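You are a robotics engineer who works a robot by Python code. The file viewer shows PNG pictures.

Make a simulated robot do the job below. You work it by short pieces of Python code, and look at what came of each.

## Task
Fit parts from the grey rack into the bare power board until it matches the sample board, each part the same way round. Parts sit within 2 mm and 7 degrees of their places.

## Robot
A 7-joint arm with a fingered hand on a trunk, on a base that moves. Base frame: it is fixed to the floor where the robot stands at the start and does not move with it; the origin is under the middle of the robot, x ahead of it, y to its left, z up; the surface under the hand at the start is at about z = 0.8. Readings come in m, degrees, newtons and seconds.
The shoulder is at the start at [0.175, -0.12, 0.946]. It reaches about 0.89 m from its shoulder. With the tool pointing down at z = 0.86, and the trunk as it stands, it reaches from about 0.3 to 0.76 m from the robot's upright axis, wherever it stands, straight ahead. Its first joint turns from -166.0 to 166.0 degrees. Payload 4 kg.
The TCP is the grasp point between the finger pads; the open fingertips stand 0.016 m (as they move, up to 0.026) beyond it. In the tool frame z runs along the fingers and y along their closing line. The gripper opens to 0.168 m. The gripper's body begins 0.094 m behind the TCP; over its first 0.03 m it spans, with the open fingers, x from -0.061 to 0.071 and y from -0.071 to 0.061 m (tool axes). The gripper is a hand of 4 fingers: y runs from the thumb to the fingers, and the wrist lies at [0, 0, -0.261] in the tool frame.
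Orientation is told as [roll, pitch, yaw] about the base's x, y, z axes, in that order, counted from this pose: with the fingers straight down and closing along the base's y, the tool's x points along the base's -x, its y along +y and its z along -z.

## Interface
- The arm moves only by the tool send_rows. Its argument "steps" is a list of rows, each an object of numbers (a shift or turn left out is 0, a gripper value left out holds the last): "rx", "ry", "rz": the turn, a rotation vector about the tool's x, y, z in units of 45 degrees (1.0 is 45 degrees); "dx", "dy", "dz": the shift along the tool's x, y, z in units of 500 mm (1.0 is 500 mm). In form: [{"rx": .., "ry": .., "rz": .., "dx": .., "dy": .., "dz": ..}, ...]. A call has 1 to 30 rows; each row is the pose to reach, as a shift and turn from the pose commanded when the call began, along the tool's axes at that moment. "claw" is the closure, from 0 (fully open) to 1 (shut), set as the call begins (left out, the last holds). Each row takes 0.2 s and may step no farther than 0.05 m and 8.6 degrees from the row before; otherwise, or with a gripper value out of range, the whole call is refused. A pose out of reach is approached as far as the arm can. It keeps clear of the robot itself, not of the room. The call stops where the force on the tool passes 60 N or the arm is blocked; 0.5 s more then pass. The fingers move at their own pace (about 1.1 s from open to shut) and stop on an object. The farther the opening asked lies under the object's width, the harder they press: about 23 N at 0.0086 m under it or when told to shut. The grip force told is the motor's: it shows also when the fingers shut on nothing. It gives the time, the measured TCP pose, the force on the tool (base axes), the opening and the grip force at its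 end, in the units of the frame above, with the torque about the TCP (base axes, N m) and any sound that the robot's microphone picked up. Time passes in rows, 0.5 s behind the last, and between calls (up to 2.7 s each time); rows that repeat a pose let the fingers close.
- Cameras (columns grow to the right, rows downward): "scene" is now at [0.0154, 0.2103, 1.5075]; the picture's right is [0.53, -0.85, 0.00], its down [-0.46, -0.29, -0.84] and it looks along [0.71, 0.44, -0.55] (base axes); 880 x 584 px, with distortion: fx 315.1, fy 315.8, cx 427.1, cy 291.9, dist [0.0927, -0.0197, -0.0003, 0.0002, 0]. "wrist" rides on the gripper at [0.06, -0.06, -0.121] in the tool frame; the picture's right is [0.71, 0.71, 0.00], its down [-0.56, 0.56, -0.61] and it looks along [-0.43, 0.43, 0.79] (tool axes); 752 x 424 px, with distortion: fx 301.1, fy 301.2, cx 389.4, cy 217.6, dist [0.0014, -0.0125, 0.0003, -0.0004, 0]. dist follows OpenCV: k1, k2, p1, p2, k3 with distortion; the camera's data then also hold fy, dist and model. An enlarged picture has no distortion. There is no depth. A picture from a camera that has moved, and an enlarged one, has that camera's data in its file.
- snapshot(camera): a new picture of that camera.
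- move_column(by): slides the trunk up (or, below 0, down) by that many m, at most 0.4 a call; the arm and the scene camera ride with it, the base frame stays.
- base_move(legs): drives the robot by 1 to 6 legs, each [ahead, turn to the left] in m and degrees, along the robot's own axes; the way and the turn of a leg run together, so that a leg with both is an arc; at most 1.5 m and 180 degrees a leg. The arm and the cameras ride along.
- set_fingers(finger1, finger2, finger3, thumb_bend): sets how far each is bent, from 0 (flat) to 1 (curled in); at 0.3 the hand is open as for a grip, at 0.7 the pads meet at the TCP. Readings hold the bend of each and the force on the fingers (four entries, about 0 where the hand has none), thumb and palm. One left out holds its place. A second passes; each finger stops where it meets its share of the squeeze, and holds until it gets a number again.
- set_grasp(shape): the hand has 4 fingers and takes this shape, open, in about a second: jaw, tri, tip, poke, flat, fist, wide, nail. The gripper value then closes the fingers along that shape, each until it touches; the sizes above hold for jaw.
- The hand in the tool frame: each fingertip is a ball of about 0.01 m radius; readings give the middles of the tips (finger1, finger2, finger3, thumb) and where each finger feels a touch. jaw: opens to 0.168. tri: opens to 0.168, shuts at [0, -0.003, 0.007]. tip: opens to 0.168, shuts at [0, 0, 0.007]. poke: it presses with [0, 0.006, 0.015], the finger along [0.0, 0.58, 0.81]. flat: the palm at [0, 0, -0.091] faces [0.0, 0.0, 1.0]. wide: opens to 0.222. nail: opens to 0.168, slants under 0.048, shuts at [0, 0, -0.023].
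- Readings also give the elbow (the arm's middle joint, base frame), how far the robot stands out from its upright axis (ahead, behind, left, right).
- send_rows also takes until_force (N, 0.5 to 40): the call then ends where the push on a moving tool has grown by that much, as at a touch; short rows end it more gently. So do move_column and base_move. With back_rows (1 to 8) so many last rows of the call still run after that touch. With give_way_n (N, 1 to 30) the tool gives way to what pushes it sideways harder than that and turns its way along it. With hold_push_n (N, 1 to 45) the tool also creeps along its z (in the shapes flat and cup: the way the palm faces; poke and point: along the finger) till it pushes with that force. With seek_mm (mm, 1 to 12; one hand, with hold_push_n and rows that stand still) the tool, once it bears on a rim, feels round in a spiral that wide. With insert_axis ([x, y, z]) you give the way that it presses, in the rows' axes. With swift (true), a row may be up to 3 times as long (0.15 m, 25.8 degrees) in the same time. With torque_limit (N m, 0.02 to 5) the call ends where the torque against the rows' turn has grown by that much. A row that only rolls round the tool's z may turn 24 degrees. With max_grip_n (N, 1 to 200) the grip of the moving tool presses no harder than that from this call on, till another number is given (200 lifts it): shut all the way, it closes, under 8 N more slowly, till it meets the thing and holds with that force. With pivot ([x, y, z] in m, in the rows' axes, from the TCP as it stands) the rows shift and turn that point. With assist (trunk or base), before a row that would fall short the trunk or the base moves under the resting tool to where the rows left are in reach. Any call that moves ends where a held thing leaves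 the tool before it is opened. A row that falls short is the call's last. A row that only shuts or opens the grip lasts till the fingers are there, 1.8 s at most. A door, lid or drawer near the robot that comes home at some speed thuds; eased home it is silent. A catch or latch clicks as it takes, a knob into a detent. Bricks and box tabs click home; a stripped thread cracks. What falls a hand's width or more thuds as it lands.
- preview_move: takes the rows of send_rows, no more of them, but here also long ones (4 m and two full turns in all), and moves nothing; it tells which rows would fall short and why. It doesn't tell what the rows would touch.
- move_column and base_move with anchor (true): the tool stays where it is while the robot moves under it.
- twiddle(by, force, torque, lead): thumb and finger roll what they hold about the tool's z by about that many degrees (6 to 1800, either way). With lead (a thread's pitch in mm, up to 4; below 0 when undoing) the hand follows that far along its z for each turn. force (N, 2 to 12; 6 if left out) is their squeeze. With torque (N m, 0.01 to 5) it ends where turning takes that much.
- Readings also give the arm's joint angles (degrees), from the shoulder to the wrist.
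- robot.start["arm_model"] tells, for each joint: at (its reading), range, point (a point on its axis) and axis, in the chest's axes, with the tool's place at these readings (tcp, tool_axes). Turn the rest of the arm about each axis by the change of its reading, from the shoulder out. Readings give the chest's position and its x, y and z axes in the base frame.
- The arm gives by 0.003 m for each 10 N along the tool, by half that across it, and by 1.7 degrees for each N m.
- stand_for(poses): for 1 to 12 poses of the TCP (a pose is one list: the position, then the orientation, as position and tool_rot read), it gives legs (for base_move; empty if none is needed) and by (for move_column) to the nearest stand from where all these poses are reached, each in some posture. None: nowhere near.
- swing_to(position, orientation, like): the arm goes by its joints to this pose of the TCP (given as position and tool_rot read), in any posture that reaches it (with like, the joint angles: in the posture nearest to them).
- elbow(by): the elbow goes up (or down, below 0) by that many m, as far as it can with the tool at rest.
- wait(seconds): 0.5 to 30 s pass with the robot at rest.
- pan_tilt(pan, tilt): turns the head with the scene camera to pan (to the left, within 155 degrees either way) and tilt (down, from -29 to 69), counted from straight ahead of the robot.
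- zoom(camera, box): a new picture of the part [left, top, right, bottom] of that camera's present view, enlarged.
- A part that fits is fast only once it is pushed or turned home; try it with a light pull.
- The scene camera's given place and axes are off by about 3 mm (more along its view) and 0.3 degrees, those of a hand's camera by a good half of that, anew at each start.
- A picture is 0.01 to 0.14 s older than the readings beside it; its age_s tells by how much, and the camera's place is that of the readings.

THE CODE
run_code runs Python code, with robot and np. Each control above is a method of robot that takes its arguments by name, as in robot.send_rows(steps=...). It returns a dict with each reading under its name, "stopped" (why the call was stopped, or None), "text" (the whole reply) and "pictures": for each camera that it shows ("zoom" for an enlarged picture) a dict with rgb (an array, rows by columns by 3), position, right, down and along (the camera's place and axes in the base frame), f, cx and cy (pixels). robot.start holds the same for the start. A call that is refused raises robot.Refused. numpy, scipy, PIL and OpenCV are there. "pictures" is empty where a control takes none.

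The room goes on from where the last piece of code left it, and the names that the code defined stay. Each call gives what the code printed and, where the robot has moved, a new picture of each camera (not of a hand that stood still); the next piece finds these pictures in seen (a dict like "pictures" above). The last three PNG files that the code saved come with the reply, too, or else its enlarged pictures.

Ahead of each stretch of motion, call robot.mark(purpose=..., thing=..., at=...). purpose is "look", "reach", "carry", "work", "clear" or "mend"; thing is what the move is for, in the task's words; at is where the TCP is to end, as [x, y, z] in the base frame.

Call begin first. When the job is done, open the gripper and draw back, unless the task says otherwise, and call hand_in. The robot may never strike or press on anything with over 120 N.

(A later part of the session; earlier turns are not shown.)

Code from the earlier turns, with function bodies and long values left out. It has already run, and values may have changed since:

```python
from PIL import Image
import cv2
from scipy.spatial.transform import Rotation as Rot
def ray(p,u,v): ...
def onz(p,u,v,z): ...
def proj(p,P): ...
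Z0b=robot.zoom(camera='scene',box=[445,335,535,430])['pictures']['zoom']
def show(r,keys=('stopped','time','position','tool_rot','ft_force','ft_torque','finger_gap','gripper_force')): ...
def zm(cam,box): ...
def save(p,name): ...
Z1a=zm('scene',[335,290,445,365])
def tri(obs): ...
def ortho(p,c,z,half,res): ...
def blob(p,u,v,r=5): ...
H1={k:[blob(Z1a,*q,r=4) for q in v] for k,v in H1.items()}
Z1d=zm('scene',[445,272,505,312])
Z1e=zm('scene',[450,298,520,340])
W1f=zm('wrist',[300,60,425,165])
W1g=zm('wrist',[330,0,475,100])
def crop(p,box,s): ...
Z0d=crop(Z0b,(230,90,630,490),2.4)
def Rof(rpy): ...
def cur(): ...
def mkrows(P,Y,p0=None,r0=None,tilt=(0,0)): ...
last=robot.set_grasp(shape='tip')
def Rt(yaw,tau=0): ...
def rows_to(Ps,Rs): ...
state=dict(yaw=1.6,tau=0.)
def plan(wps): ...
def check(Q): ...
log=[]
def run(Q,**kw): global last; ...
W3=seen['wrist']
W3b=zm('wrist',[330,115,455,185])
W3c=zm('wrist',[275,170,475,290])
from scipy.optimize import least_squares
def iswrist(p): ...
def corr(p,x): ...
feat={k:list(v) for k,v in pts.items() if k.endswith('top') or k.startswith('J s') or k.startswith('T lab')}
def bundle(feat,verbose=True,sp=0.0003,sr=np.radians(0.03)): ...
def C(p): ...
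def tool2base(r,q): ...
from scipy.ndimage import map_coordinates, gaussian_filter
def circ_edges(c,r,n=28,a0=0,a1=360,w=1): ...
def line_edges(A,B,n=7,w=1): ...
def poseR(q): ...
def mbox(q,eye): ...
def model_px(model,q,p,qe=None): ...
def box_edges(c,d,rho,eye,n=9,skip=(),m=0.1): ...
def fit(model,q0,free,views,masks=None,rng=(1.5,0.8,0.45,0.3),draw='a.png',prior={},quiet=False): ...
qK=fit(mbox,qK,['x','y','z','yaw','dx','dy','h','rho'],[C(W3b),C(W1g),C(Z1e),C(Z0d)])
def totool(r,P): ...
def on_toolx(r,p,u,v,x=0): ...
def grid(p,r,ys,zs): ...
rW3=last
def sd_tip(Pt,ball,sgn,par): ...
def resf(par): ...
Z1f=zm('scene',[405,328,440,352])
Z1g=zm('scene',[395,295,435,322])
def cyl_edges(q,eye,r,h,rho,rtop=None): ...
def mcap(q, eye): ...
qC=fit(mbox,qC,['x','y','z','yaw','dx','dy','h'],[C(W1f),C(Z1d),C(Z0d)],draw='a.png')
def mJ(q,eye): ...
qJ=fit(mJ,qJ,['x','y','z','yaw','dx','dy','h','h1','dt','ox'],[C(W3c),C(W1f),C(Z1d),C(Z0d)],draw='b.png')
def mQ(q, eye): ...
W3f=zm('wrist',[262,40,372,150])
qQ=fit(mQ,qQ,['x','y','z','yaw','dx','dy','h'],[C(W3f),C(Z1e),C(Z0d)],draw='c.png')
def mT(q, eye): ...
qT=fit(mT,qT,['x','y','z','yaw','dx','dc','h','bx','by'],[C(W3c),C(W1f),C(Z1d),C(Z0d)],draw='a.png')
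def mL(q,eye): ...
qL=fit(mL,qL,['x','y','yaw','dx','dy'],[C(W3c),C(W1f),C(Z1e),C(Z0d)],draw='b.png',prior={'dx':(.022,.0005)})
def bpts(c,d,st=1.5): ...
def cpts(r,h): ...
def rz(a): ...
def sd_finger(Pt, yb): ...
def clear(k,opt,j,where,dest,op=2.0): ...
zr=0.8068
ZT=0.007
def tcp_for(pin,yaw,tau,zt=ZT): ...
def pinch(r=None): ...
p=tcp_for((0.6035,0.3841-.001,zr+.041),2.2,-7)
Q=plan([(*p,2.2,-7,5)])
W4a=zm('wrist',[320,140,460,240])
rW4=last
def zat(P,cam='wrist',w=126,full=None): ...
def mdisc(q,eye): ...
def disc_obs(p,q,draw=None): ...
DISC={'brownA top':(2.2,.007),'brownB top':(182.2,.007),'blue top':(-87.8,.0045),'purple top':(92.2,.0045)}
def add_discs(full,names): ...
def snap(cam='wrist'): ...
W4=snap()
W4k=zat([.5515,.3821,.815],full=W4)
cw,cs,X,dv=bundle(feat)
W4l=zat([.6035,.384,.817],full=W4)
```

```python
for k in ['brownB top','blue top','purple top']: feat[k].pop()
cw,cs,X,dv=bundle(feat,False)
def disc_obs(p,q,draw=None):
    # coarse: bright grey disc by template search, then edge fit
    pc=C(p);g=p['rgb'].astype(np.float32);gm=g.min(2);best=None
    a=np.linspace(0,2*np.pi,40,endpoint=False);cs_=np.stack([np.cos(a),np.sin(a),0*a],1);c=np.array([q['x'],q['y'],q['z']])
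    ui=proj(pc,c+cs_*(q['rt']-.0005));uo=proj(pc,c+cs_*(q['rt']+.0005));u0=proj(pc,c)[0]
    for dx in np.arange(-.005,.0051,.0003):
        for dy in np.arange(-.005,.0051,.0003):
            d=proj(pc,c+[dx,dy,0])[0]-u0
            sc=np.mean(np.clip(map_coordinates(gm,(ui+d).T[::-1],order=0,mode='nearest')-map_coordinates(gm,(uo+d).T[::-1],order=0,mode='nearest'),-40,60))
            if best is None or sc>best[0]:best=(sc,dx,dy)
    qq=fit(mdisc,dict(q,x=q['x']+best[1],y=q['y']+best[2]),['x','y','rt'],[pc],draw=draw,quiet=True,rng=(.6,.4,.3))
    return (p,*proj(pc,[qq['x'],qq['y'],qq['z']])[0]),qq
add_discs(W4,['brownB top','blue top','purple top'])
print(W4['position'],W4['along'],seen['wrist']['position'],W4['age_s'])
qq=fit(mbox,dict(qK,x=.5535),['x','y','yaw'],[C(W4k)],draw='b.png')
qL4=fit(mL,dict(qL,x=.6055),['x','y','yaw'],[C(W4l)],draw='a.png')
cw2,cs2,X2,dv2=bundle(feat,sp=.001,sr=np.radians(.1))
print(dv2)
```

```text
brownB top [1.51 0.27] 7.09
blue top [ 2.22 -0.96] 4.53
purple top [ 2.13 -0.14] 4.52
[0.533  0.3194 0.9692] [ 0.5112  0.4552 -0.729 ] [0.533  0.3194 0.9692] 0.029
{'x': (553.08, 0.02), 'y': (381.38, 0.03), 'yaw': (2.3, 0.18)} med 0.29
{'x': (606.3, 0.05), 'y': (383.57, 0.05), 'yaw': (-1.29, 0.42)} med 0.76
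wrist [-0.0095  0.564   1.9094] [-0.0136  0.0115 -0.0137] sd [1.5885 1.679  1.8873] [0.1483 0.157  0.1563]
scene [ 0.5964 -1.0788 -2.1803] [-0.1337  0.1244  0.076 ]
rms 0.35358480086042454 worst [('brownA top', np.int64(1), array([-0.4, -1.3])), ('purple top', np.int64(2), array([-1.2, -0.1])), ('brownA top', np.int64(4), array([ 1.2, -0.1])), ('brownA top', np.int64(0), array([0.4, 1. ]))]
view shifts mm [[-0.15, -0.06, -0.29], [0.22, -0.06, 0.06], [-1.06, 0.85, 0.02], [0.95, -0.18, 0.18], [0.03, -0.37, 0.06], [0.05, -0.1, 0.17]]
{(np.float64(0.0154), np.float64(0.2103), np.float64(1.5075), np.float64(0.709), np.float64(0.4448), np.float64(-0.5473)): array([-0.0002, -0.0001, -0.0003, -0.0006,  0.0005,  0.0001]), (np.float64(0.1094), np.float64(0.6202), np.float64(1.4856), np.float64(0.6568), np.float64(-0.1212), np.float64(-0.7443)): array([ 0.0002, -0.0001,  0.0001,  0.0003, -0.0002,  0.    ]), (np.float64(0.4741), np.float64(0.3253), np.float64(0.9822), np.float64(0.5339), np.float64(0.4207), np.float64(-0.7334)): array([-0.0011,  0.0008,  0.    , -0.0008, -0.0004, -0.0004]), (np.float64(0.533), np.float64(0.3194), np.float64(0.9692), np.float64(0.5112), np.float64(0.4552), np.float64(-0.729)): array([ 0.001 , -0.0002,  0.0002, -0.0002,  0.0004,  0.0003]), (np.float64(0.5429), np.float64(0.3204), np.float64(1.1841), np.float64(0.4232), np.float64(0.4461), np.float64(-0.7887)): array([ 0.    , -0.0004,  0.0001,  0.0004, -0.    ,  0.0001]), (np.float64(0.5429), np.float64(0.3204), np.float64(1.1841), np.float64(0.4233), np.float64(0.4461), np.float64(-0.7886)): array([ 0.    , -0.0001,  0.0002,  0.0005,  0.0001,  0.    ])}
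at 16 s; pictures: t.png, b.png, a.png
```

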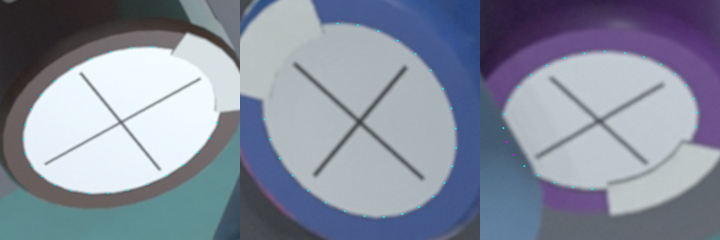

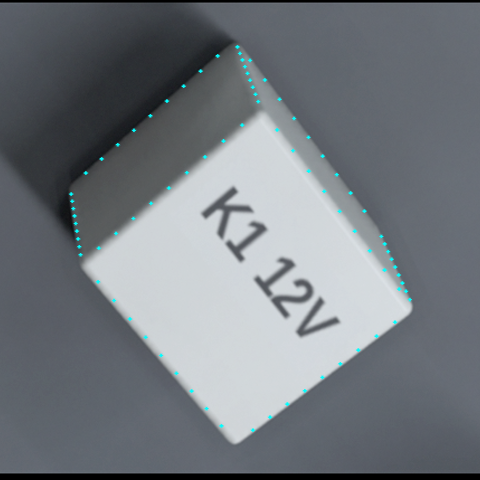

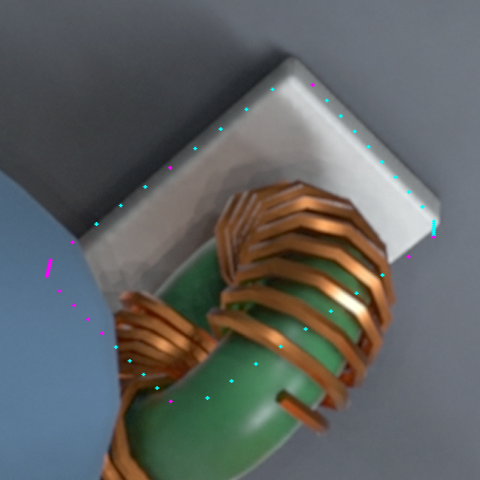

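```python
key=lambda p:tuple(np.round(np.r_[p['position'],p['along']],4))
def C(p): return corr(p,(cw if iswrist(p) else cs)+dv.get(key(p),0))
# refine top-centre observations by disc fits, add label corners
def refine(k,o):
    p=o[0];P=onz(C(p),o[1],o[2],X[k][2])
    qq=fit(mdisc,dict(x=P[0],y=P[1],z=P[2],yaw=DISC[k][0],rt=DISC[k][1]),['x','y','rt'],[C(p)],draw=None,quiet=True,rng=(.5,.3))
    n=proj(C(p),[qq['x'],qq['y'],qq['z']])[0];print(k,(n-o[1:]).round(1),round(qq['rt']*1e3,2),end='; ');return (p,*n)
cw,cs,X,dv=bundle(feat,False,sp=.0008,sr=np.radians(.08))
feat['brownB top']=[o for o in feat['brownB top'] if o[0] is not W3c]
for k in DISC: feat[k]=[refine(k,o) for o in feat[k]]
feat['brownB top'].append((W3c,644,165))
feat['lab1']=[(Z1d,452.5,125),(W1f,176.5,260.5),(Z0b,564.5,172)]
feat['lab2']=[(Z1d,655,92),(W1f,56,160),(Z0b,656,204)]
feat['lab3']=[(Z1d,671,126),(W1f,38.5,182),(Z0b,650.5,219.5)]
feat['lab4']=[(Z1d,467.5,160),(W1f,159,281.5),(Z0b,558,186.5)]
feat['lab1'][1],feat['lab4'][1]=feat['lab4'][1],feat['lab1'][1];feat['lab2'][1],feat['lab3'][1]=feat['lab3'][1],feat['lab2'][1]
for k in('T lab FL','T lab BR'): feat.pop(k,None)
print()
cw,cs,X,dv=bundle(feat,sp=.0008,sr=np.radians(.08))
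for k in X: print(k,X[k]*1e3)
```

```text
brownA top [0.1 1.5] 7.02; brownA top [-0.2 -1. ] 6.95; brownA top [ 1.1 -0.4] 7.09; brownB top [-1.1 -1.4] 7.0; brownB top [0.7 0.5] 6.96; brownB top [0.5 0.1] 7.03; brownB top [-0. -0.] 6.97; blue top [-0.5 -0.1] 4.48; blue top [-1.8  0.1] 4.44; blue top [-0.5 -0. ] 4.57; blue top [-0.  -0.1] 4.47; purple top [-1.5  0.2] 4.48; purple top [-1.5  1.3] 4.44; purple top [-0.6 -0.2] 4.57; purple top [-1.2 -0.2] 4.5; purple top [0. 0.] 4.46; 
wrist [0.5869 0.8772 1.7826] [ 0.0702 -0.0358 -0.0421] sd [1.4938 1.637  1.8063] [0.1367 0.1455 0.1506]
scene [ 0.3428 -0.4701 -2.8956] [-0.122   0.1149  0.0173]
rms 0.31131735258651844 worst [('lab4', np.int64(0), array([ 0.5, -1.6])), ('lab2', np.int64(0), array([-0.7,  1.5])), ('lab4', np.int64(4), array([-0. , -1.1])), ('lab2', np.int64(4), array([-0.,  1.]))]
view shifts mm [[-0.05, 0.21, -0.19], [0.07, -0.24, 0.01], [-0.98, 0.68, -0.02], [0.89, -0.28, 0.2], [0.1, -0.15, -0.02], [0.05, -0.06, 0.1]]
brownA top [707.6251 387.1943 840.2901]
brownB top [549.7295 433.2022 840.649 ]
blue top [605.4643 331.2731 830.6938]
purple top [601.6228 435.1612 830.6588]
J s1 [652.7499 444.883  830.872 ]
J s2 [653.0326 437.2948 830.8678]
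J s3 [653.2258 429.6011 830.993 ]
hK12 [567.6574 574.0161 831.0286]
hK13 [568.0925 562.0545 831.0202]
hC40 [627.4006 568.281  830.9808]
hC41 [622.4268 568.1152 830.9032]
hQ10 [630.2454 625.4043 830.9306]
hQ11 [631.2866 599.478  830.8397]
hC20 [627.4019 662.0636 830.8955]
hC21 [627.7114 654.6027 830.8159]
hC30 [577.4375 660.1875 830.9273]
hC31 [577.744  652.6975 830.9146]
lab1 [721.262  357.7433 810.1311]
lab2 [723.1561 313.6304 809.7621]
lab3 [713.898  313.2318 808.9899]
lab4 [711.85   357.3122 809.3849]
at 16 s; pictures: none, as the robot has not moved
```

```python
zr=.8095;zb=.8309
def sh(q,**k): q=dict(q,z=zr,yaw=2.2,x=q['x'],y=q['y']-.0008);q.update(k);return q
qK=fit(mbox,sh(qK,dx=.0155,dy=.019,h=.0153,rho=.0005),['x','y','z','yaw','dx','dy','h'],[C(W3b),C(W4k),C(W1g),C(Z1e),C(Z0d)],draw=None)
qC=fit(mbox,sh(qC),['x','y','z','yaw','dx','dy','h'],[C(W1f),C(Z1d),C(Z0d)],draw=None)
qJ=fit(mJ,sh(qJ),['x','y','z','yaw','dx','dy','h','h1','dt','ox'],[C(W3c),C(W1f),C(Z1d),C(Z0d)],draw=None)
qT=fit(mT,sh(qT),['x','y','z','yaw','dx','dc','h','bx','by'],[C(W4a),C(W3c),C(W1f),C(Z1d),C(Z0d)],draw=None)
W4q=zat([.553,.331,.83],full=W4,w=140)
qQ=fit(mQ,sh(qQ,x=.5526,dx=.034,h=.035),['x','y','z','yaw','dx','dy','h'],[C(W4q),C(W3f),C(Z1e),C(Z0d)],draw='a.png',rng=(.6,.45,.3))
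def mL(q,eye):
    E=box_edges((0,0,q['hb']/2),(q['dx'],q['dy'],q['hb']),.0003,eye,n=9,skip=('in',))
    out=[]
    for P,t,w in E:
        d=eye-P;d/=np.linalg.norm(d);G=P+np.arange(0,.04,.001)[:,None]*d
        hid=((np.abs(G[:,1])<.0056)&(np.hypot(G[:,0],G[:,2]-.0135)<.0127)).any()
        out.append((P,t,0 if hid else w))
    return out
qL=fit(mL,sh(qL,dx=.022,dy=.014),['x','y','z','yaw','dx','dy','hb'],[C(W4l),C(W1f),C(Z1e),C(Z0d)],draw='b.png',rng=(.8,.45,.3))
def holeblob(p,u,v,r):
    g=p['rgb'][...,0].astype(float)
    for it in range(3):
        u0,v0=int(round(u)),int(round(v));w=g[v0-r:v0+r+1,u0-r:u0+r+1]
        if w.shape!=(2*r+1,2*r+1): return None
        bg=np.median(np.r_[w[0],w[-1],w[:,0],w[:,-1]]);m=np.clip((bg-w)/(bg-w.min()+1e-6),0,1);m=np.clip((m-.3)/.3,0,1)
        yy,xx=np.mgrid[-r:r+1,-r:r+1]
        if m.sum()==0:return None
        u=u0+(m*xx).sum()/m.sum();v=v0+(m*yy).sum()/m.sum()
    return u,v
Zs=[zm('scene',[350,302,390,328]),zm('scene',[350,322,392,350]),Z1f,Z1g,Z1a]
print([key(z)==key(Z1a) for z in Zs])
HB={k:np.array([onz(C(Z1a),*holeblob(Z1a,*q,5),zb) for q in v]) for k,v in H1.items()}
allh=np.vstack(list(HB.values()));cb=allh.mean(0)
for k,v in HB.items(): print(k,(((v-cb)@rz(2.2))[:,:2]*1e3).round(2).tolist())
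print(cb)
```

```text
{'x': (551.62, 0.01), 'y': (381.27, 0.01), 'z': (810.01, 0.05), 'yaw': (2.16, 0.1), 'dx': (15.37, 0.03), 'dy': (18.99, 0.03), 'h': (15.35, 0.07)} med 0.23
{'x': (657.6, 0.04), 'y': (333.22, 0.02), 'z': (809.62, 0.07), 'yaw': (2.4, 0.11), 'dx': (25.98, 0.07), 'dy': (11.93, 0.04), 'h': (20.74, 0.09)} med 0.26
{'x': (653.72, 0.06), 'y': (437.15, 0.02), 'z': (809.4, 0.07), 'yaw': (2.1, 0.18), 'dx': (12.28, 0.11), 'dy': (22.68, 0.04), 'h': (21.21, 0.09), 'h1': (12.54, 0.13), 'dt': (8.49, 0.08), 'ox': (-0.51, 0.08)} med 0.24
{'x': (655.53, 0.05), 'y': (385.26, 0.02), 'z': (809.96, 0.11), 'yaw': (2.17, 0.09), 'dx': (30.09, 0.08), 'dc': (7.5, 0.03), 'h': (24.66, 0.12), 'bx': (25.82, 0.21), 'by': (25.76, 0.08)} med 0.24
{'x': (552.73, 0.05), 'y': (330.41, 0.02), 'z': (809.06, 0.17), 'yaw': (1.66, 0.07), 'dx': (32.45, 0.07), 'dy': (13.93, 0.04), 'h': (35.54, 0.16)} med 0.35
{'x': (603.49, 0.04), 'y': (383.26, 0.02), 'z': (809.78, 0.06), 'yaw': (2.06, 0.15), 'dx': (21.58, 0.09), 'dy': (13.84, 0.04), 'hb': (3.31, 0.18)} med 0.22
[False, False, False, False, True]
L1 [[44.08, 66.49], [44.06, 56.52], [35.03, 66.5], [35.04, 56.51]]
C1 [[2.63, 72.7], [2.57, 50.23]]
J1 [[-33.45, 69.15], [-33.42, 61.5], [-33.48, 53.85]]
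C2 [[32.53, 25.17], [32.48, 17.72]]
C3 [[-17.48, 25.28], [-17.45, 17.8]]
Q1 [[33.94, -11.51], [33.91, -37.44]]
T1 [[-1.51, -19.47], [-1.51, -24.48], [-1.49, -29.47], [-21.46, -14.48], [-21.43, -19.44], [-21.5, -24.44], [-21.55, -29.5], [-21.46, -34.48]]
C4 [[28.98, -68.49], [23.95, -68.41]]
K1 [[-20.47, -60.49], [-20.5, -64.46], [-30.5, -60.46], [-30.53, -72.41]]
[0.5959 0.6356 0.8309]
at 16 s; pictures: a.png, b.png
```

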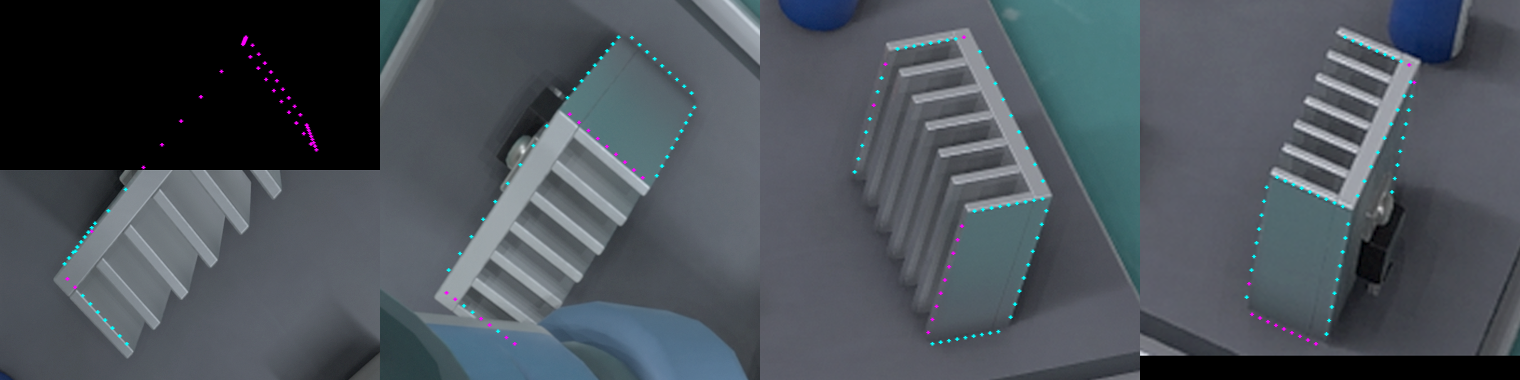

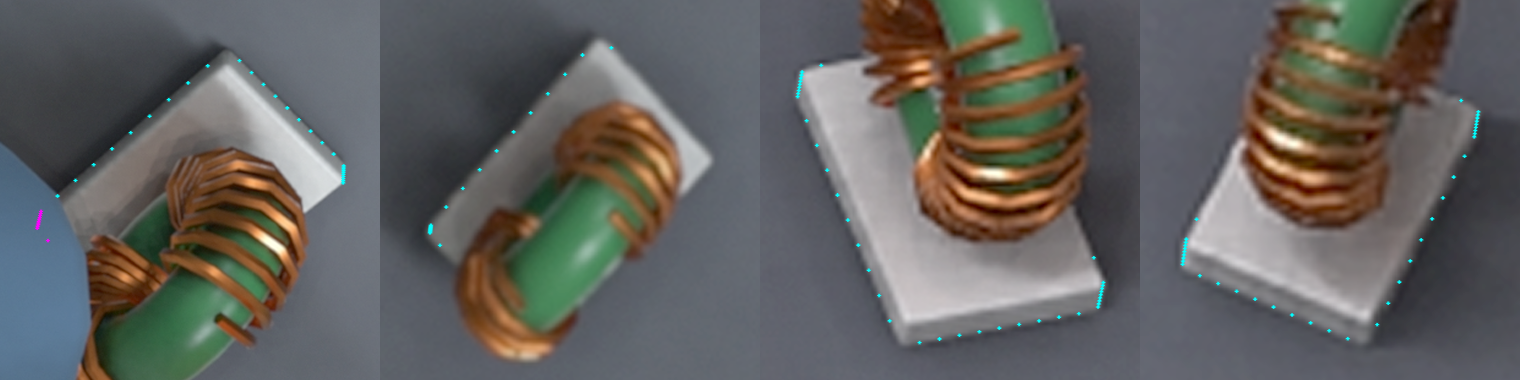

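```python
import time
HN=dict(L1=[(44,66.5),(44,56.5),(35,66.5),(35,56.5)],C1=[(2.5,72.75),(2.5,50.25)],J1=[(-33.5,69.12),(-33.5,61.5),(-33.5,53.88)],C2=[(32.5,25.25),(32.5,17.75)],C3=[(-17.5,25.25),(-17.5,17.75)],
 Q1=[(33.95,-11.5),(33.95,-37.5)],T1=[(-1.5,-19.5),(-1.5,-24.5),(-1.5,-29.5)]+[(-21.5,-14.5-5*i) for i in range(5)],C4=[(29,-68.5),(24,-68.5)],K1=[(-20.5,-60.5),(-20.5,-64.5),(-30.5,-60.5),(-30.5,-72.5)])
cb=np.array([cb[0],cb[1],zb]);BY=2.2
def b2w(u,v,h=0): return cb+rz(BY)@np.array([u,v,h])/1e3
CEN=dict(L1=(39.5,61.5),C1=(2.5,61.5),J1=(-33.5,61.5),C2=(32.5,21.5),C3=(-17.5,21.5),T1=(-11.5,-24.5),C4=(26.5,-68.5),K1=(-25.5,-66.5))
def mosaic(u0=190,v0=0,nc=3,nr=4,w=140,h=79):
    full=snap();f=1600.;k=f/full['f']
    M=dict(full);M.pop('dist');M.pop('fy');M.pop('model');M['f']=f;M['cx']=(full['cx']-u0)*k;M['cy']=(full['cy']-v0)*k
    Wd,H=int(nc*(w-2)*k),int(nr*(h-2)*k);can=np.zeros((H,Wd,3),np.float32);wt=np.zeros((H,Wd),np.float32)
    Af=np.array([[k,0,M['cx']-k*full['cx']],[0,k,M['cy']-k*full['cy']]]);ref=cv2.warpAffine(full['rgb'].astype(np.float32),Af,(Wd,H))
    for i in range(nr):
        for j in range(nc):
            z=zm('wrist',[u0+j*(w-2),v0+i*(h-2),u0+j*(w-2)+w,v0+i*(h-2)+h]);s=f/z['f']
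            A=np.array([[s,0,M['cx']-s*z['cx']],[0,s,M['cy']-s*z['cy']]])
            t=cv2.warpAffine(z['rgb'].astype(np.float32),A,(Wd,H));m=np.zeros(z['rgb'].shape[:2],np.float32);m[1:-1,1:-1]=1;m=cv2.warpAffine(m,A,(Wd,H))
            t*=ref[m>.99].mean(0)/t[m>.99].mean(0);can+=t*m[...,None];wt+=m
    M['rgb']=np.clip(np.where(wt[...,None]>.01,can/np.maximum(wt,.01)[...,None],ref),0,255).astype(np.uint8);M['r']=last;M['full']=full
    return M
# nominal camera mount in the tool frame
_w=robot.start['pictures']['wrist']
RM=np.array([[.7071,.7071,0],[-.558,.558,-.6143],[-.4345,.4345,.7889]]).T;_u,_,_v=np.linalg.svd(RM);RM=_u@_v
TM=np.mean([totool(r_,w_['position']) for r_,w_ in((robot.start,_w),(rW3,W3),(rW4,W4))],0);print('mount',TM,[totool(r_,w_['position']) for r_,w_ in((robot.start,_w),(rW3,W3),(rW4,W4))])
def toolpose(p):
    pn=corr(p,dv.get(key(p),np.zeros(6)));A=np.array([pn['right'],pn['down'],pn['along']]).T;R=A@RM.T
    return pn['position']-R@TM,R
def finger_sd(Pt,r):
    t=np.array(r['fingertips'])*1e3;d=np.full(len(Pt),1e3)
    for i,sg in((1,1),(3,-1)):
        P=Pt*1e3-[t[i][0],0,t[i][2]];m=P[:,1]*sg>0;P[:,2]*=-1
        if m.any(): d[m]=sd_finger(P[m],abs(t[i][1]))
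    return d
def fvis(P,M,margin=1.0):
    o,R=toolpose(M);e=(C(M)['position']-o)@R;Pt=(P-o)@R;s=np.linspace(0.003,.75,60)
    G=Pt[:,None]+(e-Pt)[:,None]*s[None,:,None]
    ok=finger_sd(G.reshape(-1,3),M['r']).reshape(len(P),-1).min(1)>margin
    uv=proj(C(M['full']),P)
    for poly in ([(640,0),(575,110),(515,310),(380,312),(330,360),(330,424),(752,424),(752,0)],[(215,140),(285,170),(280,345),(330,365),(330,424),(60,424),(135,300)]):
        ok&=np.array([cv2.pointPolygonTest(np.array(poly,np.float32),(float(a),float(b)),False)<0 for a,b in uv])
    return ok
def world_edges(model,q,eye):
    R=poseR(q);o=np.array([q['x'],q['y'],q['z']]);E=model(q,R.T@(eye-o))
    return np.array([e[0] for e in E])@R.T+o,np.array([e[1] for e in E])@R.T,np.array([e[2] for e in E],float)
def edge_search(im,uv,n,k):
    s=np.arange(-k-1,k+1.01,.25);t=np.stack([n[:,1],-n[:,0]],1);g=0
    for off in(-2,0,2):
        G=uv[:,None]+n[:,None]*s[None,:,None]+off*t[:,None]
        g=g+np.stack([map_coordinates(im[...,c],[G[...,1],G[...,0]],order=1,mode='nearest') for c in range(3)],-1)/3
    gr=np.linalg.norm(g[:,8:]-g[:,:-8],axis=-1);ss=s[4:-4]
    i=(gr*np.exp(-.5*(ss/(1.2*k))**2)).argmax(1);st=gr[np.arange(len(i)),i]
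    return uv+n*ss[i][:,None],((i>0)&(i<len(ss)-1)&(st>.18))*np.minimum(1,st/.6)
def prep(M):
    if '_im' not in M:
        M['_im']=cv2.GaussianBlur(np.sqrt(M['rgb'].astype(np.float32)+4),(0,0),1.2)
    return M['_im']
def pxn(p,P,T):
    uv=proj(p,P);t=proj(p,P+T*1e-4)-uv;t/=np.linalg.norm(t,axis=1)[:,None];return uv,np.stack([-t[:,1],t[:,0]],1)
def coarse(M,pc,P,T,w,rad=.004,st=.0002):
    im=cv2.GaussianBlur(prep(M),(0,0),1.5);gx=cv2.Sobel(im,cv2.CV_32F,1,0)/8;gy=cv2.Sobel(im,cv2.CV_32F,0,1)/8;H,Wd=im.shape[:2]
    uv,n=pxn(pc,P,T);jx=(proj(pc,P+[1e-3,0,0])-uv)*1e3;jy=(proj(pc,P+[0,1e-3,0])-uv)*1e3;best=(-1,0,0)
    for dx in np.arange(-rad,rad+1e-6,st):
        for dy in np.arange(-rad,rad+1e-6,st):
            u=np.round(uv+jx*dx+jy*dy).astype(int);a=np.clip(u[:,0],0,Wd-1);b=np.clip(u[:,1],0,H-1)
            sc=(np.minimum(np.linalg.norm(gx[b,a]*n[:,:1]+gy[b,a]*n[:,1:],axis=1),.25)*w).sum()
            if sc>best[0]:best=(sc,dx,dy)
    return np.array([best[1],best[2],0])
def overlay(M,sets,name='a.png',box=None,wid=1100):
    im=(255*(M['rgb']/255.)**.75).astype(np.uint8);allu=np.vstack([s[0] for s in sets])
    l,t=np.maximum(allu.min(0)-60,0).astype(int) if box is None else box[:2];r_,b=np.minimum(allu.max(0)+60,im.shape[1::-1]).astype(int) if box is None else box[2:]
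    k=min(wid/(r_-l),800/(b-t),2.5);im=cv2.resize(im[t:b,l:r_],None,fx=k,fy=k,interpolation=cv2.INTER_AREA if k<1 else cv2.INTER_CUBIC)
    for uv,col in sets:
        for a in uv: cv2.circle(im,tuple(np.round((((a-[l,t])+.5)*k-.5)*16).astype(int).tolist()),22,col,-1,cv2.LINE_AA,4)
    save(im,name)
def loc_rack(M,objs,name='a.png'):
    kk=key(M);dv[kk]=np.zeros(6);im=prep(M);H,Wd=im.shape[:2]
    E=[world_edges(m,q,C(M)['position']) for m,q in objs];P,T,w=[np.concatenate([e[i] for e in E]) for i in range(3)]
    uv=proj(C(M),P);ok=(w>0)&(uv[:,0]>25)&(uv[:,1]>25)&(uv[:,0]<Wd-25)&(uv[:,1]<H-25)&fvis(P,M,2.);P,T,w=P[ok],T[ok],w[ok]
    d=coarse(M,C(M),P,T,w);A=np.array([M['right'],M['down'],M['along']]).T;dv[kk][:3]=-A.T@d
    for rg in(10,6,4,3):
        uv,n=pxn(C(M),P,T);m,ww=edge_search(im,uv,n,rg);ww=ww*w
        f=lambda x:np.r_[((proj(corr(M,cw+x),P)-m)*n).sum(1)*ww/1.5,x[:3]/.0015,x[3:]/np.radians(.05)]
        s=least_squares(f,dv[kk],x_scale=1e-3,loss='cauchy',f_scale=1.);dv[kk]=s.x
    sd=np.sqrt(np.diag(np.linalg.inv(s.jac.T@s.jac)))
    o,R=toolpose(M);state['p']=o
    print('located: shift',(A@s.x[:3]*1e3).round(2),'rot',np.degrees(s.x[3:]).round(2),'sd',(sd[:3]*1e3).round(2),'n',(ww>0).sum(),'med px',(np.median(np.abs(s.fun[:-6][ww>0]))*1.5).round(2),'TCP',(o*1e3).round(2))
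    uv=proj(C(M),P)
    if name: overlay(M,[(uv[ww>0],(0,255,255)),(uv[ww==0],(255,0,255))] if (ww==0).any() else [(uv,(0,255,255))],name)
def cur(): return state['p'].copy(),None
def rows_to(Ps,Rs):
    p0=state['p'];Rc=Rt(state['yaw'],state['tau']);rows=[]
    for p,R in zip(Ps,Rs):
        d=Rc.T@(np.array(p)-p0)/0.5;rv=Rot.from_matrix(Rc.T@R).as_rotvec(degrees=True)/45
        rows.append(dict(dx=float(d[0]),dy=float(d[1]),dz=float(d[2]),rx=float(rv[0]),ry=float(rv[1]),rz=float(rv[2])))
    return rows
def run(Q,**kw):
    global last
    rows=rows_to(Q[:,:3],[Rt(*q[3:5]) for q in Q])
    r=robot.send_rows(steps=rows,**kw);last=r;log.append(r)
    state['yaw'],state['tau']=Q[-1,3:5];state['p']=Q[-1,:3].copy() if not r['stopped'] else np.array(r['position'])
    show(r);print('aim',(Q[-1,:3]*1e3).round(1),'tips',r['fingertips'][1],r['fingertips'][3],'ff',r['finger forces'],[l for l in r['text'].split('\n') if l.split(':')[0] not in KNOWN])
    return r
KNOWN={l.split(':')[0] for l in rW3['text'].split('\n')}
def dq(k,yaw,rt): return dict(x=X[k][0],y=X[k][1],z=X[k][2],yaw=yaw,rt=rt)
def mlab(q,eye): return sum([line_edges((a*.0045,-.022,0),(a*.0045,.022,0),8)+line_edges((-.0045,a*.022,0),(.0045,a*.022,0),4) for a in(-1,1)],[])
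ql=dict(x=.7175,y=.3355,z=zr+.0001,yaw=2.2);ql=fit(mlab,ql,['x','y','z','yaw'],[C(W1f),C(Z1d),C(Z0b)],draw=None)
RACK=dict(K1=(mbox,qK),C1=(mbox,qC),J1=(mJ,qJ),T1=(mT,qT),L1=(mL,qL),A=(mdisc,dq('brownA top',2.2,.007)),B=(mdisc,dq('brownB top',182.2,.007)),C4=(mdisc,dq('blue top',-87.8,.0045)),P=(mdisc,dq('purple top',92.2,.0045)),lab=(mlab,ql))
t0=time.time();M4=mosaic();print(time.time()-t0,M4['rgb'].shape);old=dv[key(W4)].copy();print(key(M4)==key(W4),old*1e3)
loc_rack(M4,RACK.values());print(dv[key(M4)]*1e3,time.time()-t0)
```

```text
mount [ 0.0607 -0.0605 -0.1209] [array([ 0.0611, -0.0618, -0.1218]), array([ 0.0606, -0.0595, -0.1207]), array([ 0.0604, -0.0601, -0.1203])]
{'x': (716.98, 0.12), 'y': (335.5, 0.06), 'z': (809.63, 0.14), 'yaw': (2.18, 0.26)} med 0.19
15.822715759277344 (1636, 2199, 3)
True [ 0.8946 -0.2816  0.2009  0.2164  0.4309 -0.0736]
located: shift [-0.32  0.45 -0.42] rot [0.07 0.14 0.03] sd [0.16 0.14 0.05] n 273 med px 0.24 TCP [605.06 383.42 856.18]
[ 0.5786 -0.1724  0.3481  1.155   2.4563  0.4515] 16.61451745033264
at 16 s; pictures: a.png
```

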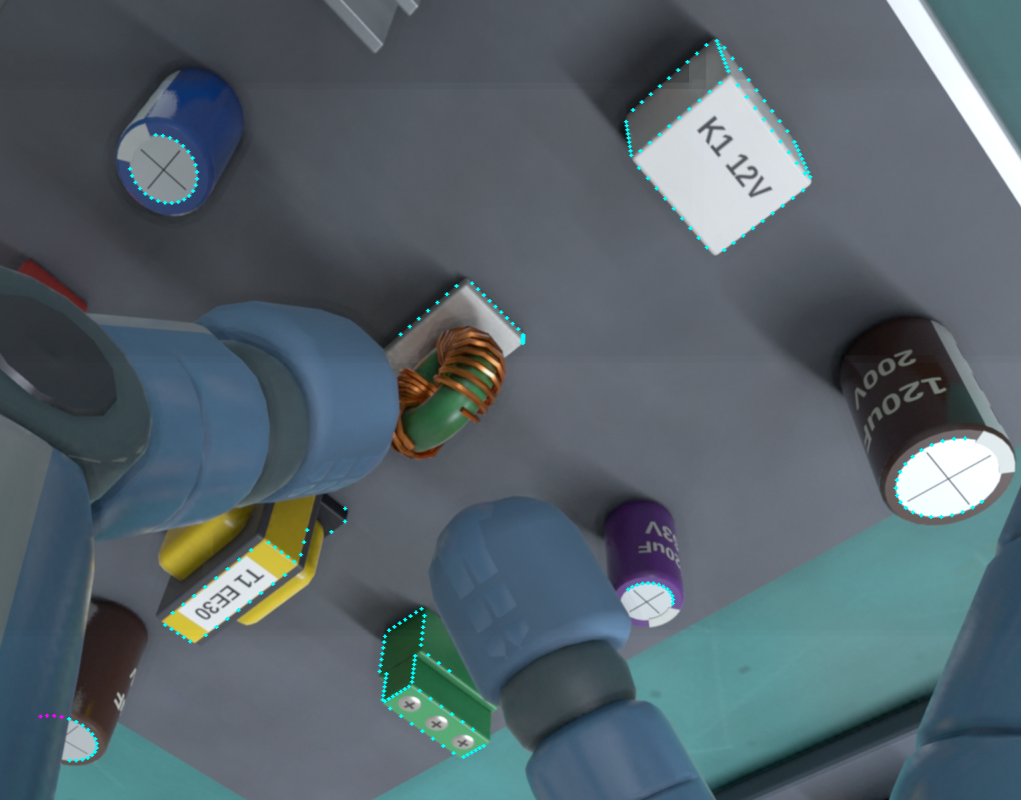

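```python
TM=np.array([.0602,-.0602,-.121]);state['p']=toolpose(M4)[0]
p=tcp_for((qL['x'],qL['y'],zr+.017),2.2,-7)
Q=plan([(p[0],p[1],p[2]+.019,2.2,-7,2),(*p,2.2,-7,4)]);print(check(Q),state['p'])
r=run(Q,claw=0.88,until_force=4)
M5=mosaic();loc_rack(M5,RACK.values())
def pinch(M=None):
    t=np.array(last['fingertips']);return state['p']+Rt(state['yaw'],state['tau'])@((t[1]+t[3])/2)
print('pinch',pinch()*1e3,qL['x'],qL['y'])
```

```text
(np.float64(0.006376014697821342), np.float64(0.0), 6) [0.6046 0.3832 0.856 ]
{'stopped': None, 'time': 17.2, 'position': [0.6038, 0.3836, 0.8341], 'tool_rot': [0.0, -7.1, 2.2], 'ft_force': [0.2, 0.1, 0.3], 'ft_torque': [0.0, 0.04, 0.0], 'finger_gap': 0.0194, 'gripper_force': 0.1}
aim [602.6 383.2 833.4] tips [0.0, 0.0205, 0.0066] [0.0001, -0.0196, 0.0068] ff [0.0, 0.0, 0.1, 0.1, 0.1, 0.0] []
located: shift [-0.43 -0.55  0.5 ] rot [-0.05 -0.   -0.01] sd [0.11 0.14 0.07] n 268 med px 0.26 TCP [602.83 382.99 833.23]
pinch [603.5829 383.4727 826.5733] 0.6034867165154134 0.3832562064702912
at 17 s; pictures: scene, wrist, a.png
```

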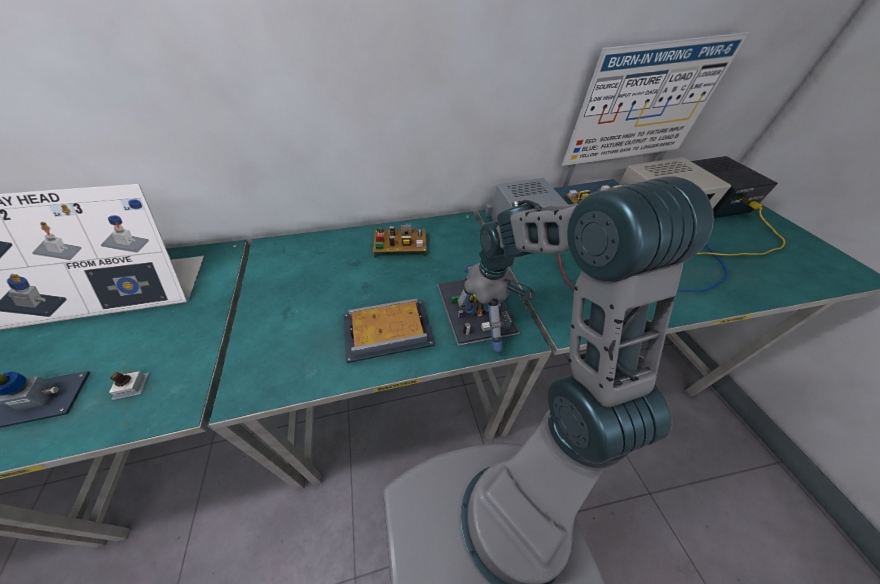

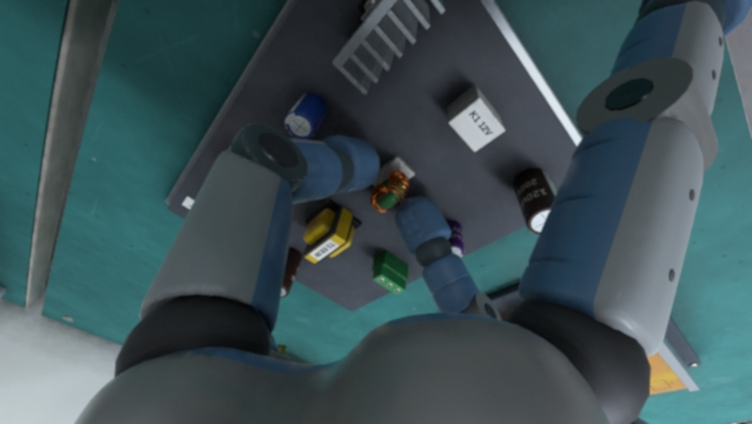

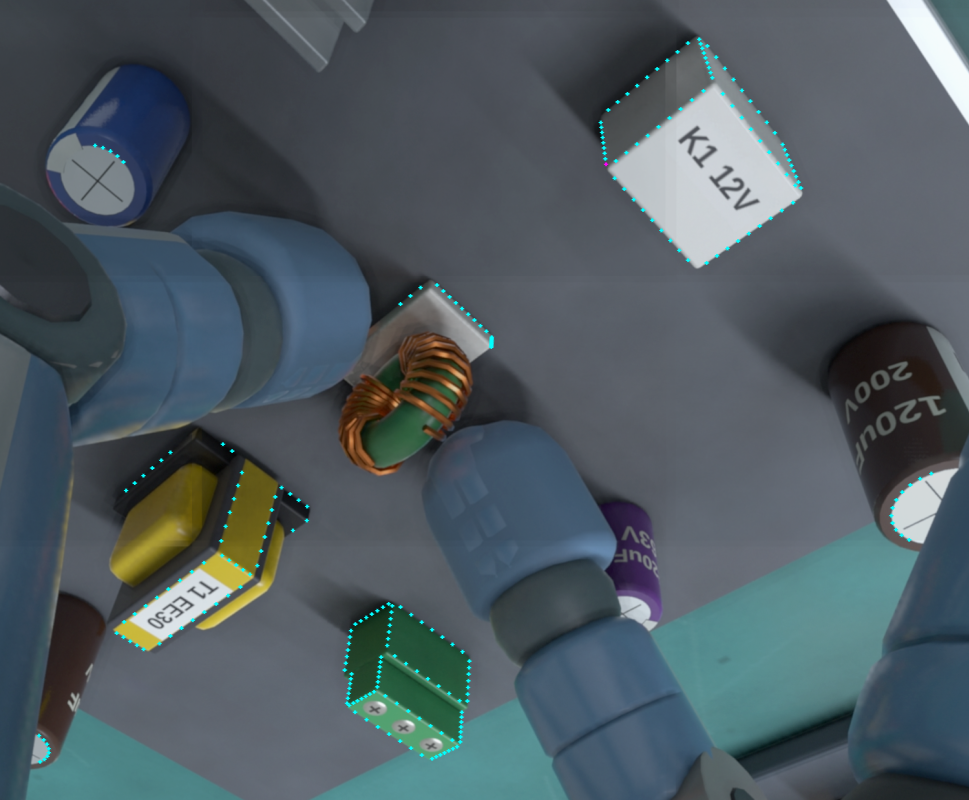

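```python
def still(n=1): return np.array([np.r_[state['p'],state['yaw'],state['tau']]]*n)
r=run(still(1),claw=1.0,max_grip_n=15)
print(r['text'])
M6=mosaic();loc_rack(M6,[v for k,v in RACK.items() if k!='L1'])
def fitpart(M,model,q,free=('x','y','yaw'),prior={},name='b.png',rad=.002,rng=(9,5,3.5,3),quiet=False):
    pc=C(M);im=prep(M);q=dict(q);q.setdefault('rx',0.);q.setdefault('ry',0.)
    P,T,w=world_edges(model,q,pc['position']);vis=fvis(P,M,.6)
    if rad:
        ok=vis&(w>0);d=coarse(M,pc,P[ok],T[ok],w[ok],rad=rad);q['x']+=d[0];q['y']+=d[1]
    sc=np.array([1. if k in('yaw','rx','ry') else 1e-3 for k in free])
    for rg in rng:
        P,T,w=world_edges(model,q,pc['position']);w=w*fvis(P,M,.6);uv,n=pxn(pc,P,T);m,ww=edge_search(im,uv,n,rg);ww=ww*w
        def f(x):
            qq=dict(q);qq.update({k:q[k]+x[j]*sc[j] for j,k in enumerate(free)})
            return np.r_[((model_px(model,qq,pc,q)[0]-m)*n).sum(1)*ww/1.2,[(qq[k]-v[0])/v[1] for k,v in prior.items()]]
        x=np.zeros(len(free));e=f(x);Jm=np.stack([(f(np.eye(len(x))[j]*.01)-e)/.01 for j in range(len(x))],1)
        for it in range(6):
            e=f(x);wt=1/(1+(e/(rg/3))**2);wt[len(ww):]=1;Hm=Jm.T@(Jm*wt[:,None])+1e-3*np.eye(len(x));x=x-np.linalg.solve(Hm,Jm.T@(wt*e))
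        q.update({k:q[k]+x[j]*sc[j] for j,k in enumerate(free)})
    sd=np.sqrt(np.diag(np.linalg.inv(Hm)))
    if not quiet: print('part',{k:(round(float(q[k]/sc[j]),2),round(float(sd[j]),2)) for j,k in enumerate(free)},'n',(ww>0).sum(),'med px',(np.median(np.abs(e[:len(ww)][ww>0]))*1.2).round(2))
    uv=model_px(model,q,pc)[0]
    if name: overlay(M,[(uv[ww>0],(0,255,255))]+([(uv[(ww==0)&(w>0)],(255,0,255))] if ((ww==0)&(w>0)).any() else []),name,box=(np.r_[uv[w>0].min(0)-130,uv[w>0].max(0)+130].clip(0,1630)).astype(int),wid=700)
    return q
q=fitpart(M6,mL,qL);print(qL['x'],qL['y'],qL['yaw'],'pinch',pinch()*1e3)
```

```text
{'stopped': None, 'time': 18.5, 'position': [0.6036, 0.3837, 0.8341], 'tool_rot': [0.0, -7.1, 2.2], 'ft_force': [-0.6, -0.6, -0.6], 'ft_torque': [-0.02, -0.02, 0.03], 'finger_gap': 0.0062, 'gripper_force': 15.0}
aim [602.8 383.  833.2] tips [-0.0002, 0.0132, 0.0068] [0.001, -0.0104, 0.006] ff [0.1, 14.4, 0.0, 0.0, 14.4, 0.0] ['mean force: [-0.16, -0.16, 0.5]', 'touch: [-, [-0.0003, 0.0062, 0.006], -, [-0.0002, -0.0037, 0.006]]']
time: 18.5
position: [0.6036, 0.3837, 0.8341]
tool_rot: [0.0, -7.1, 2.2]
ft_force: [-0.6, -0.6, -0.6]
mean force: [-0.16, -0.16, 0.5]
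ft_torque: [-0.02, -0.02, 0.03]
finger_gap: 0.0062
gripper_force: 15.0
shape: tip
bend: [0.13, 0.69, 0.13, 0.69]
finger forces: [0.1, 14.4, 0.0, 0.0, 14.4, 0.0]
fingertips: [[0.115, 0.0004, -0.0054], [-0.0002, 0.0132, 0.0068], [-0.1151, 0.0007, -0.0051], [0.001, -0.0104, 0.006]]
touch: [-, [-0.0003, 0.0062, 0.006], -, [-0.0002, -0.0037, 0.006]]
joint angles: [59.3, -66.1, 15.1, 120.3, 0.9, 37.6, -84.3]
elbow: [0.3463, 0.3488, 1.2665]
joints allow a turn about the tool's z of: [260.0, -90.0]
trunk travel left (down, up): [-0.51, 0.08]
robot x, y, heading: [0.0982, 0.4717, 1.6]
stands out: [0.631, 0.255, 0.267, 0.267]
chest position: [0.0971, 0.4723, 1.0268]
chest axes: [[0.9996, 0.0277, -0.0001], [-0.0277, 0.9996, 0.0], [0.0001, 0.0, 1.0]]
head pan, tilt: [-12.1, 48.1]
located: shift [-0.33 -0.5   0.55] rot [-0.02  0.   -0.03] sd [0.12 0.14 0.07] n 226 med px 0.27 TCP [602.67 382.98 833.31]
part {'x': (603.82, 0.04), 'y': (384.3, 0.08), 'yaw': (2.56, 0.64)} n 19 med px 0.01
0.6034867165154134 0.3832562064702912 2.061488852386723 pinch [603.     384.3972 826.906 ]
at 18 s; pictures: scene, wrist, a.png, b.png
```

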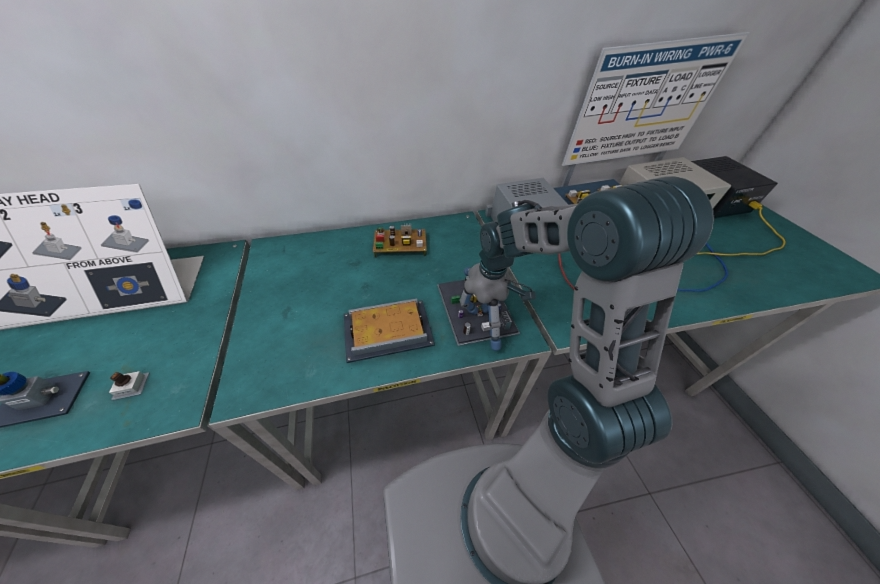

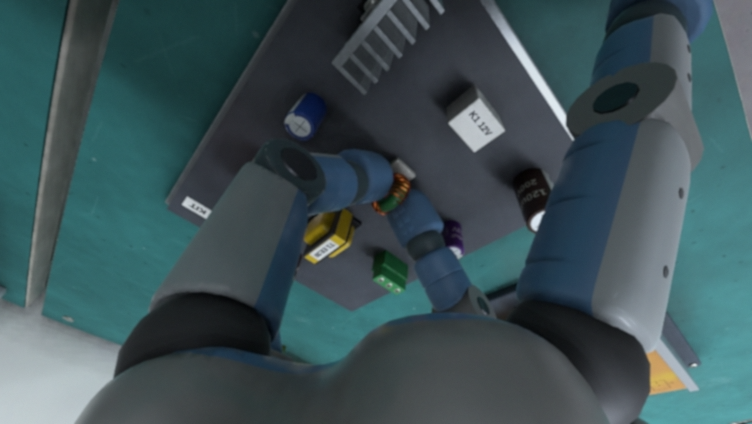

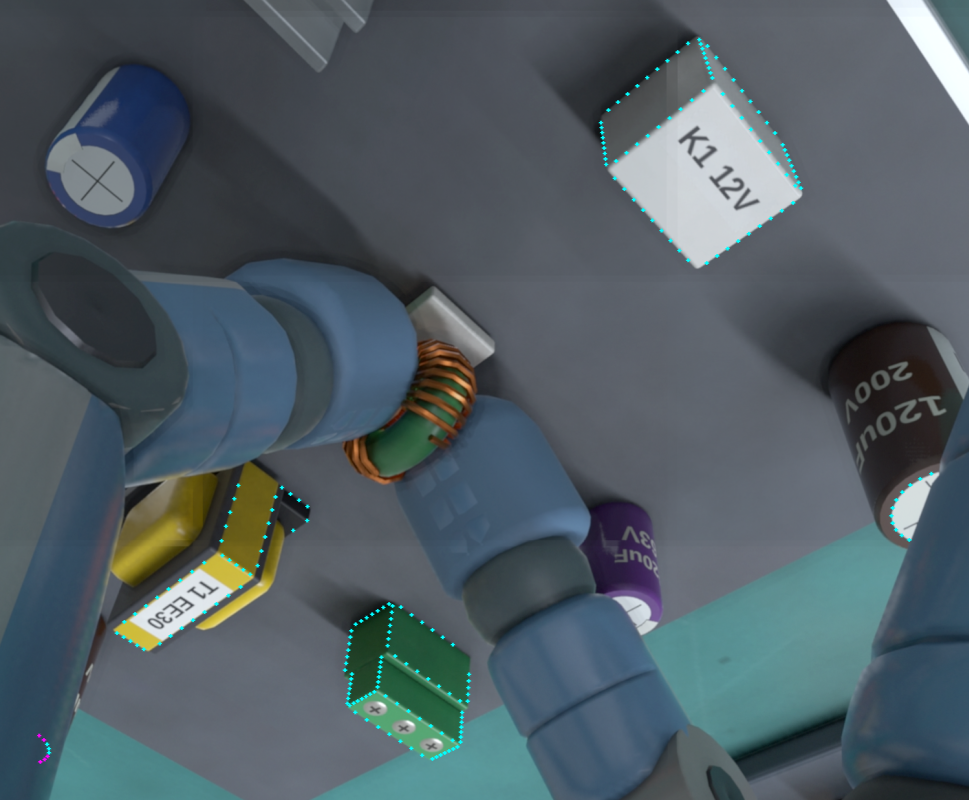

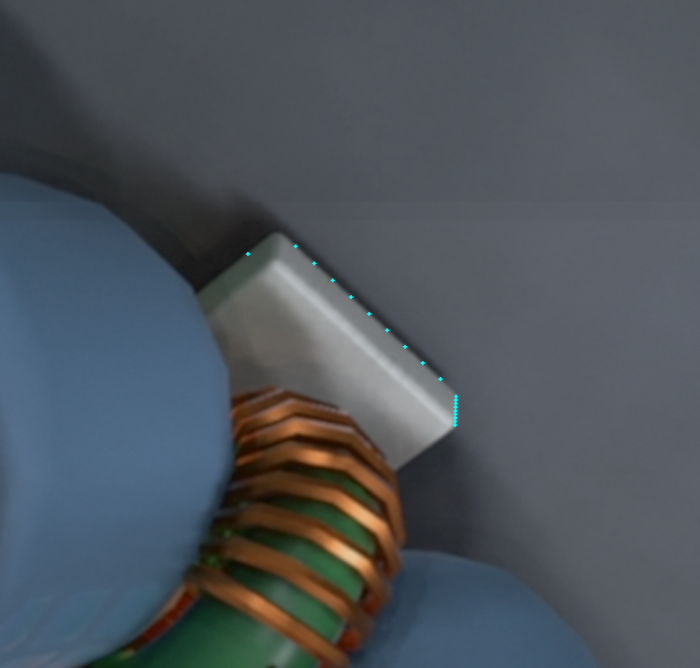

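```python
robot.mark(purpose='carry',thing='choke L1',at=[0.633,0.699,0.855])
p=state['p'].copy()
Q=plan([(p[0],p[1],p[2]+.008,2.2,-7,3),(p[0],p[1],p[2]+.030,2.2,-7,3)])
r=run(Q)
M7=mosaic();loc_rack(M7,[v for k,v in RACK.items() if k!='L1'])
S7=zat(state['p']-[0,0,.02],cam='scene',w=60);save(S7,'b.png')
```

```text
{'stopped': None, 'time': 20.1, 'position': [0.6026, 0.3831, 0.8634], 'tool_rot': [0.1, -7.2, 2.1], 'ft_force': [-0.1, -0.1, 0.8], 'ft_torque': [0.0, -0.02, 0.0], 'finger_gap': 0.0062, 'gripper_force': 14.2}
aim [602.7 383.  863.3] tips [-0.0002, 0.0132, 0.0068] [0.001, -0.0104, 0.006] ff [0.0, 14.2, 0.1, 0.1, 14.4, 0.0] ['touch: [-, [0.0, 0.0054, 0.0063], -, [-0.0005, -0.0041, 0.0063]]']
located: shift [-0.15 -0.61  0.04] rot [-0.04 -0.02  0.18] sd [0.16 0.14 0.06] n 214 med px 0.24 TCP [601.59 383.11 863.09]
at 20 s; pictures: scene, wrist, a.png, b.png
```

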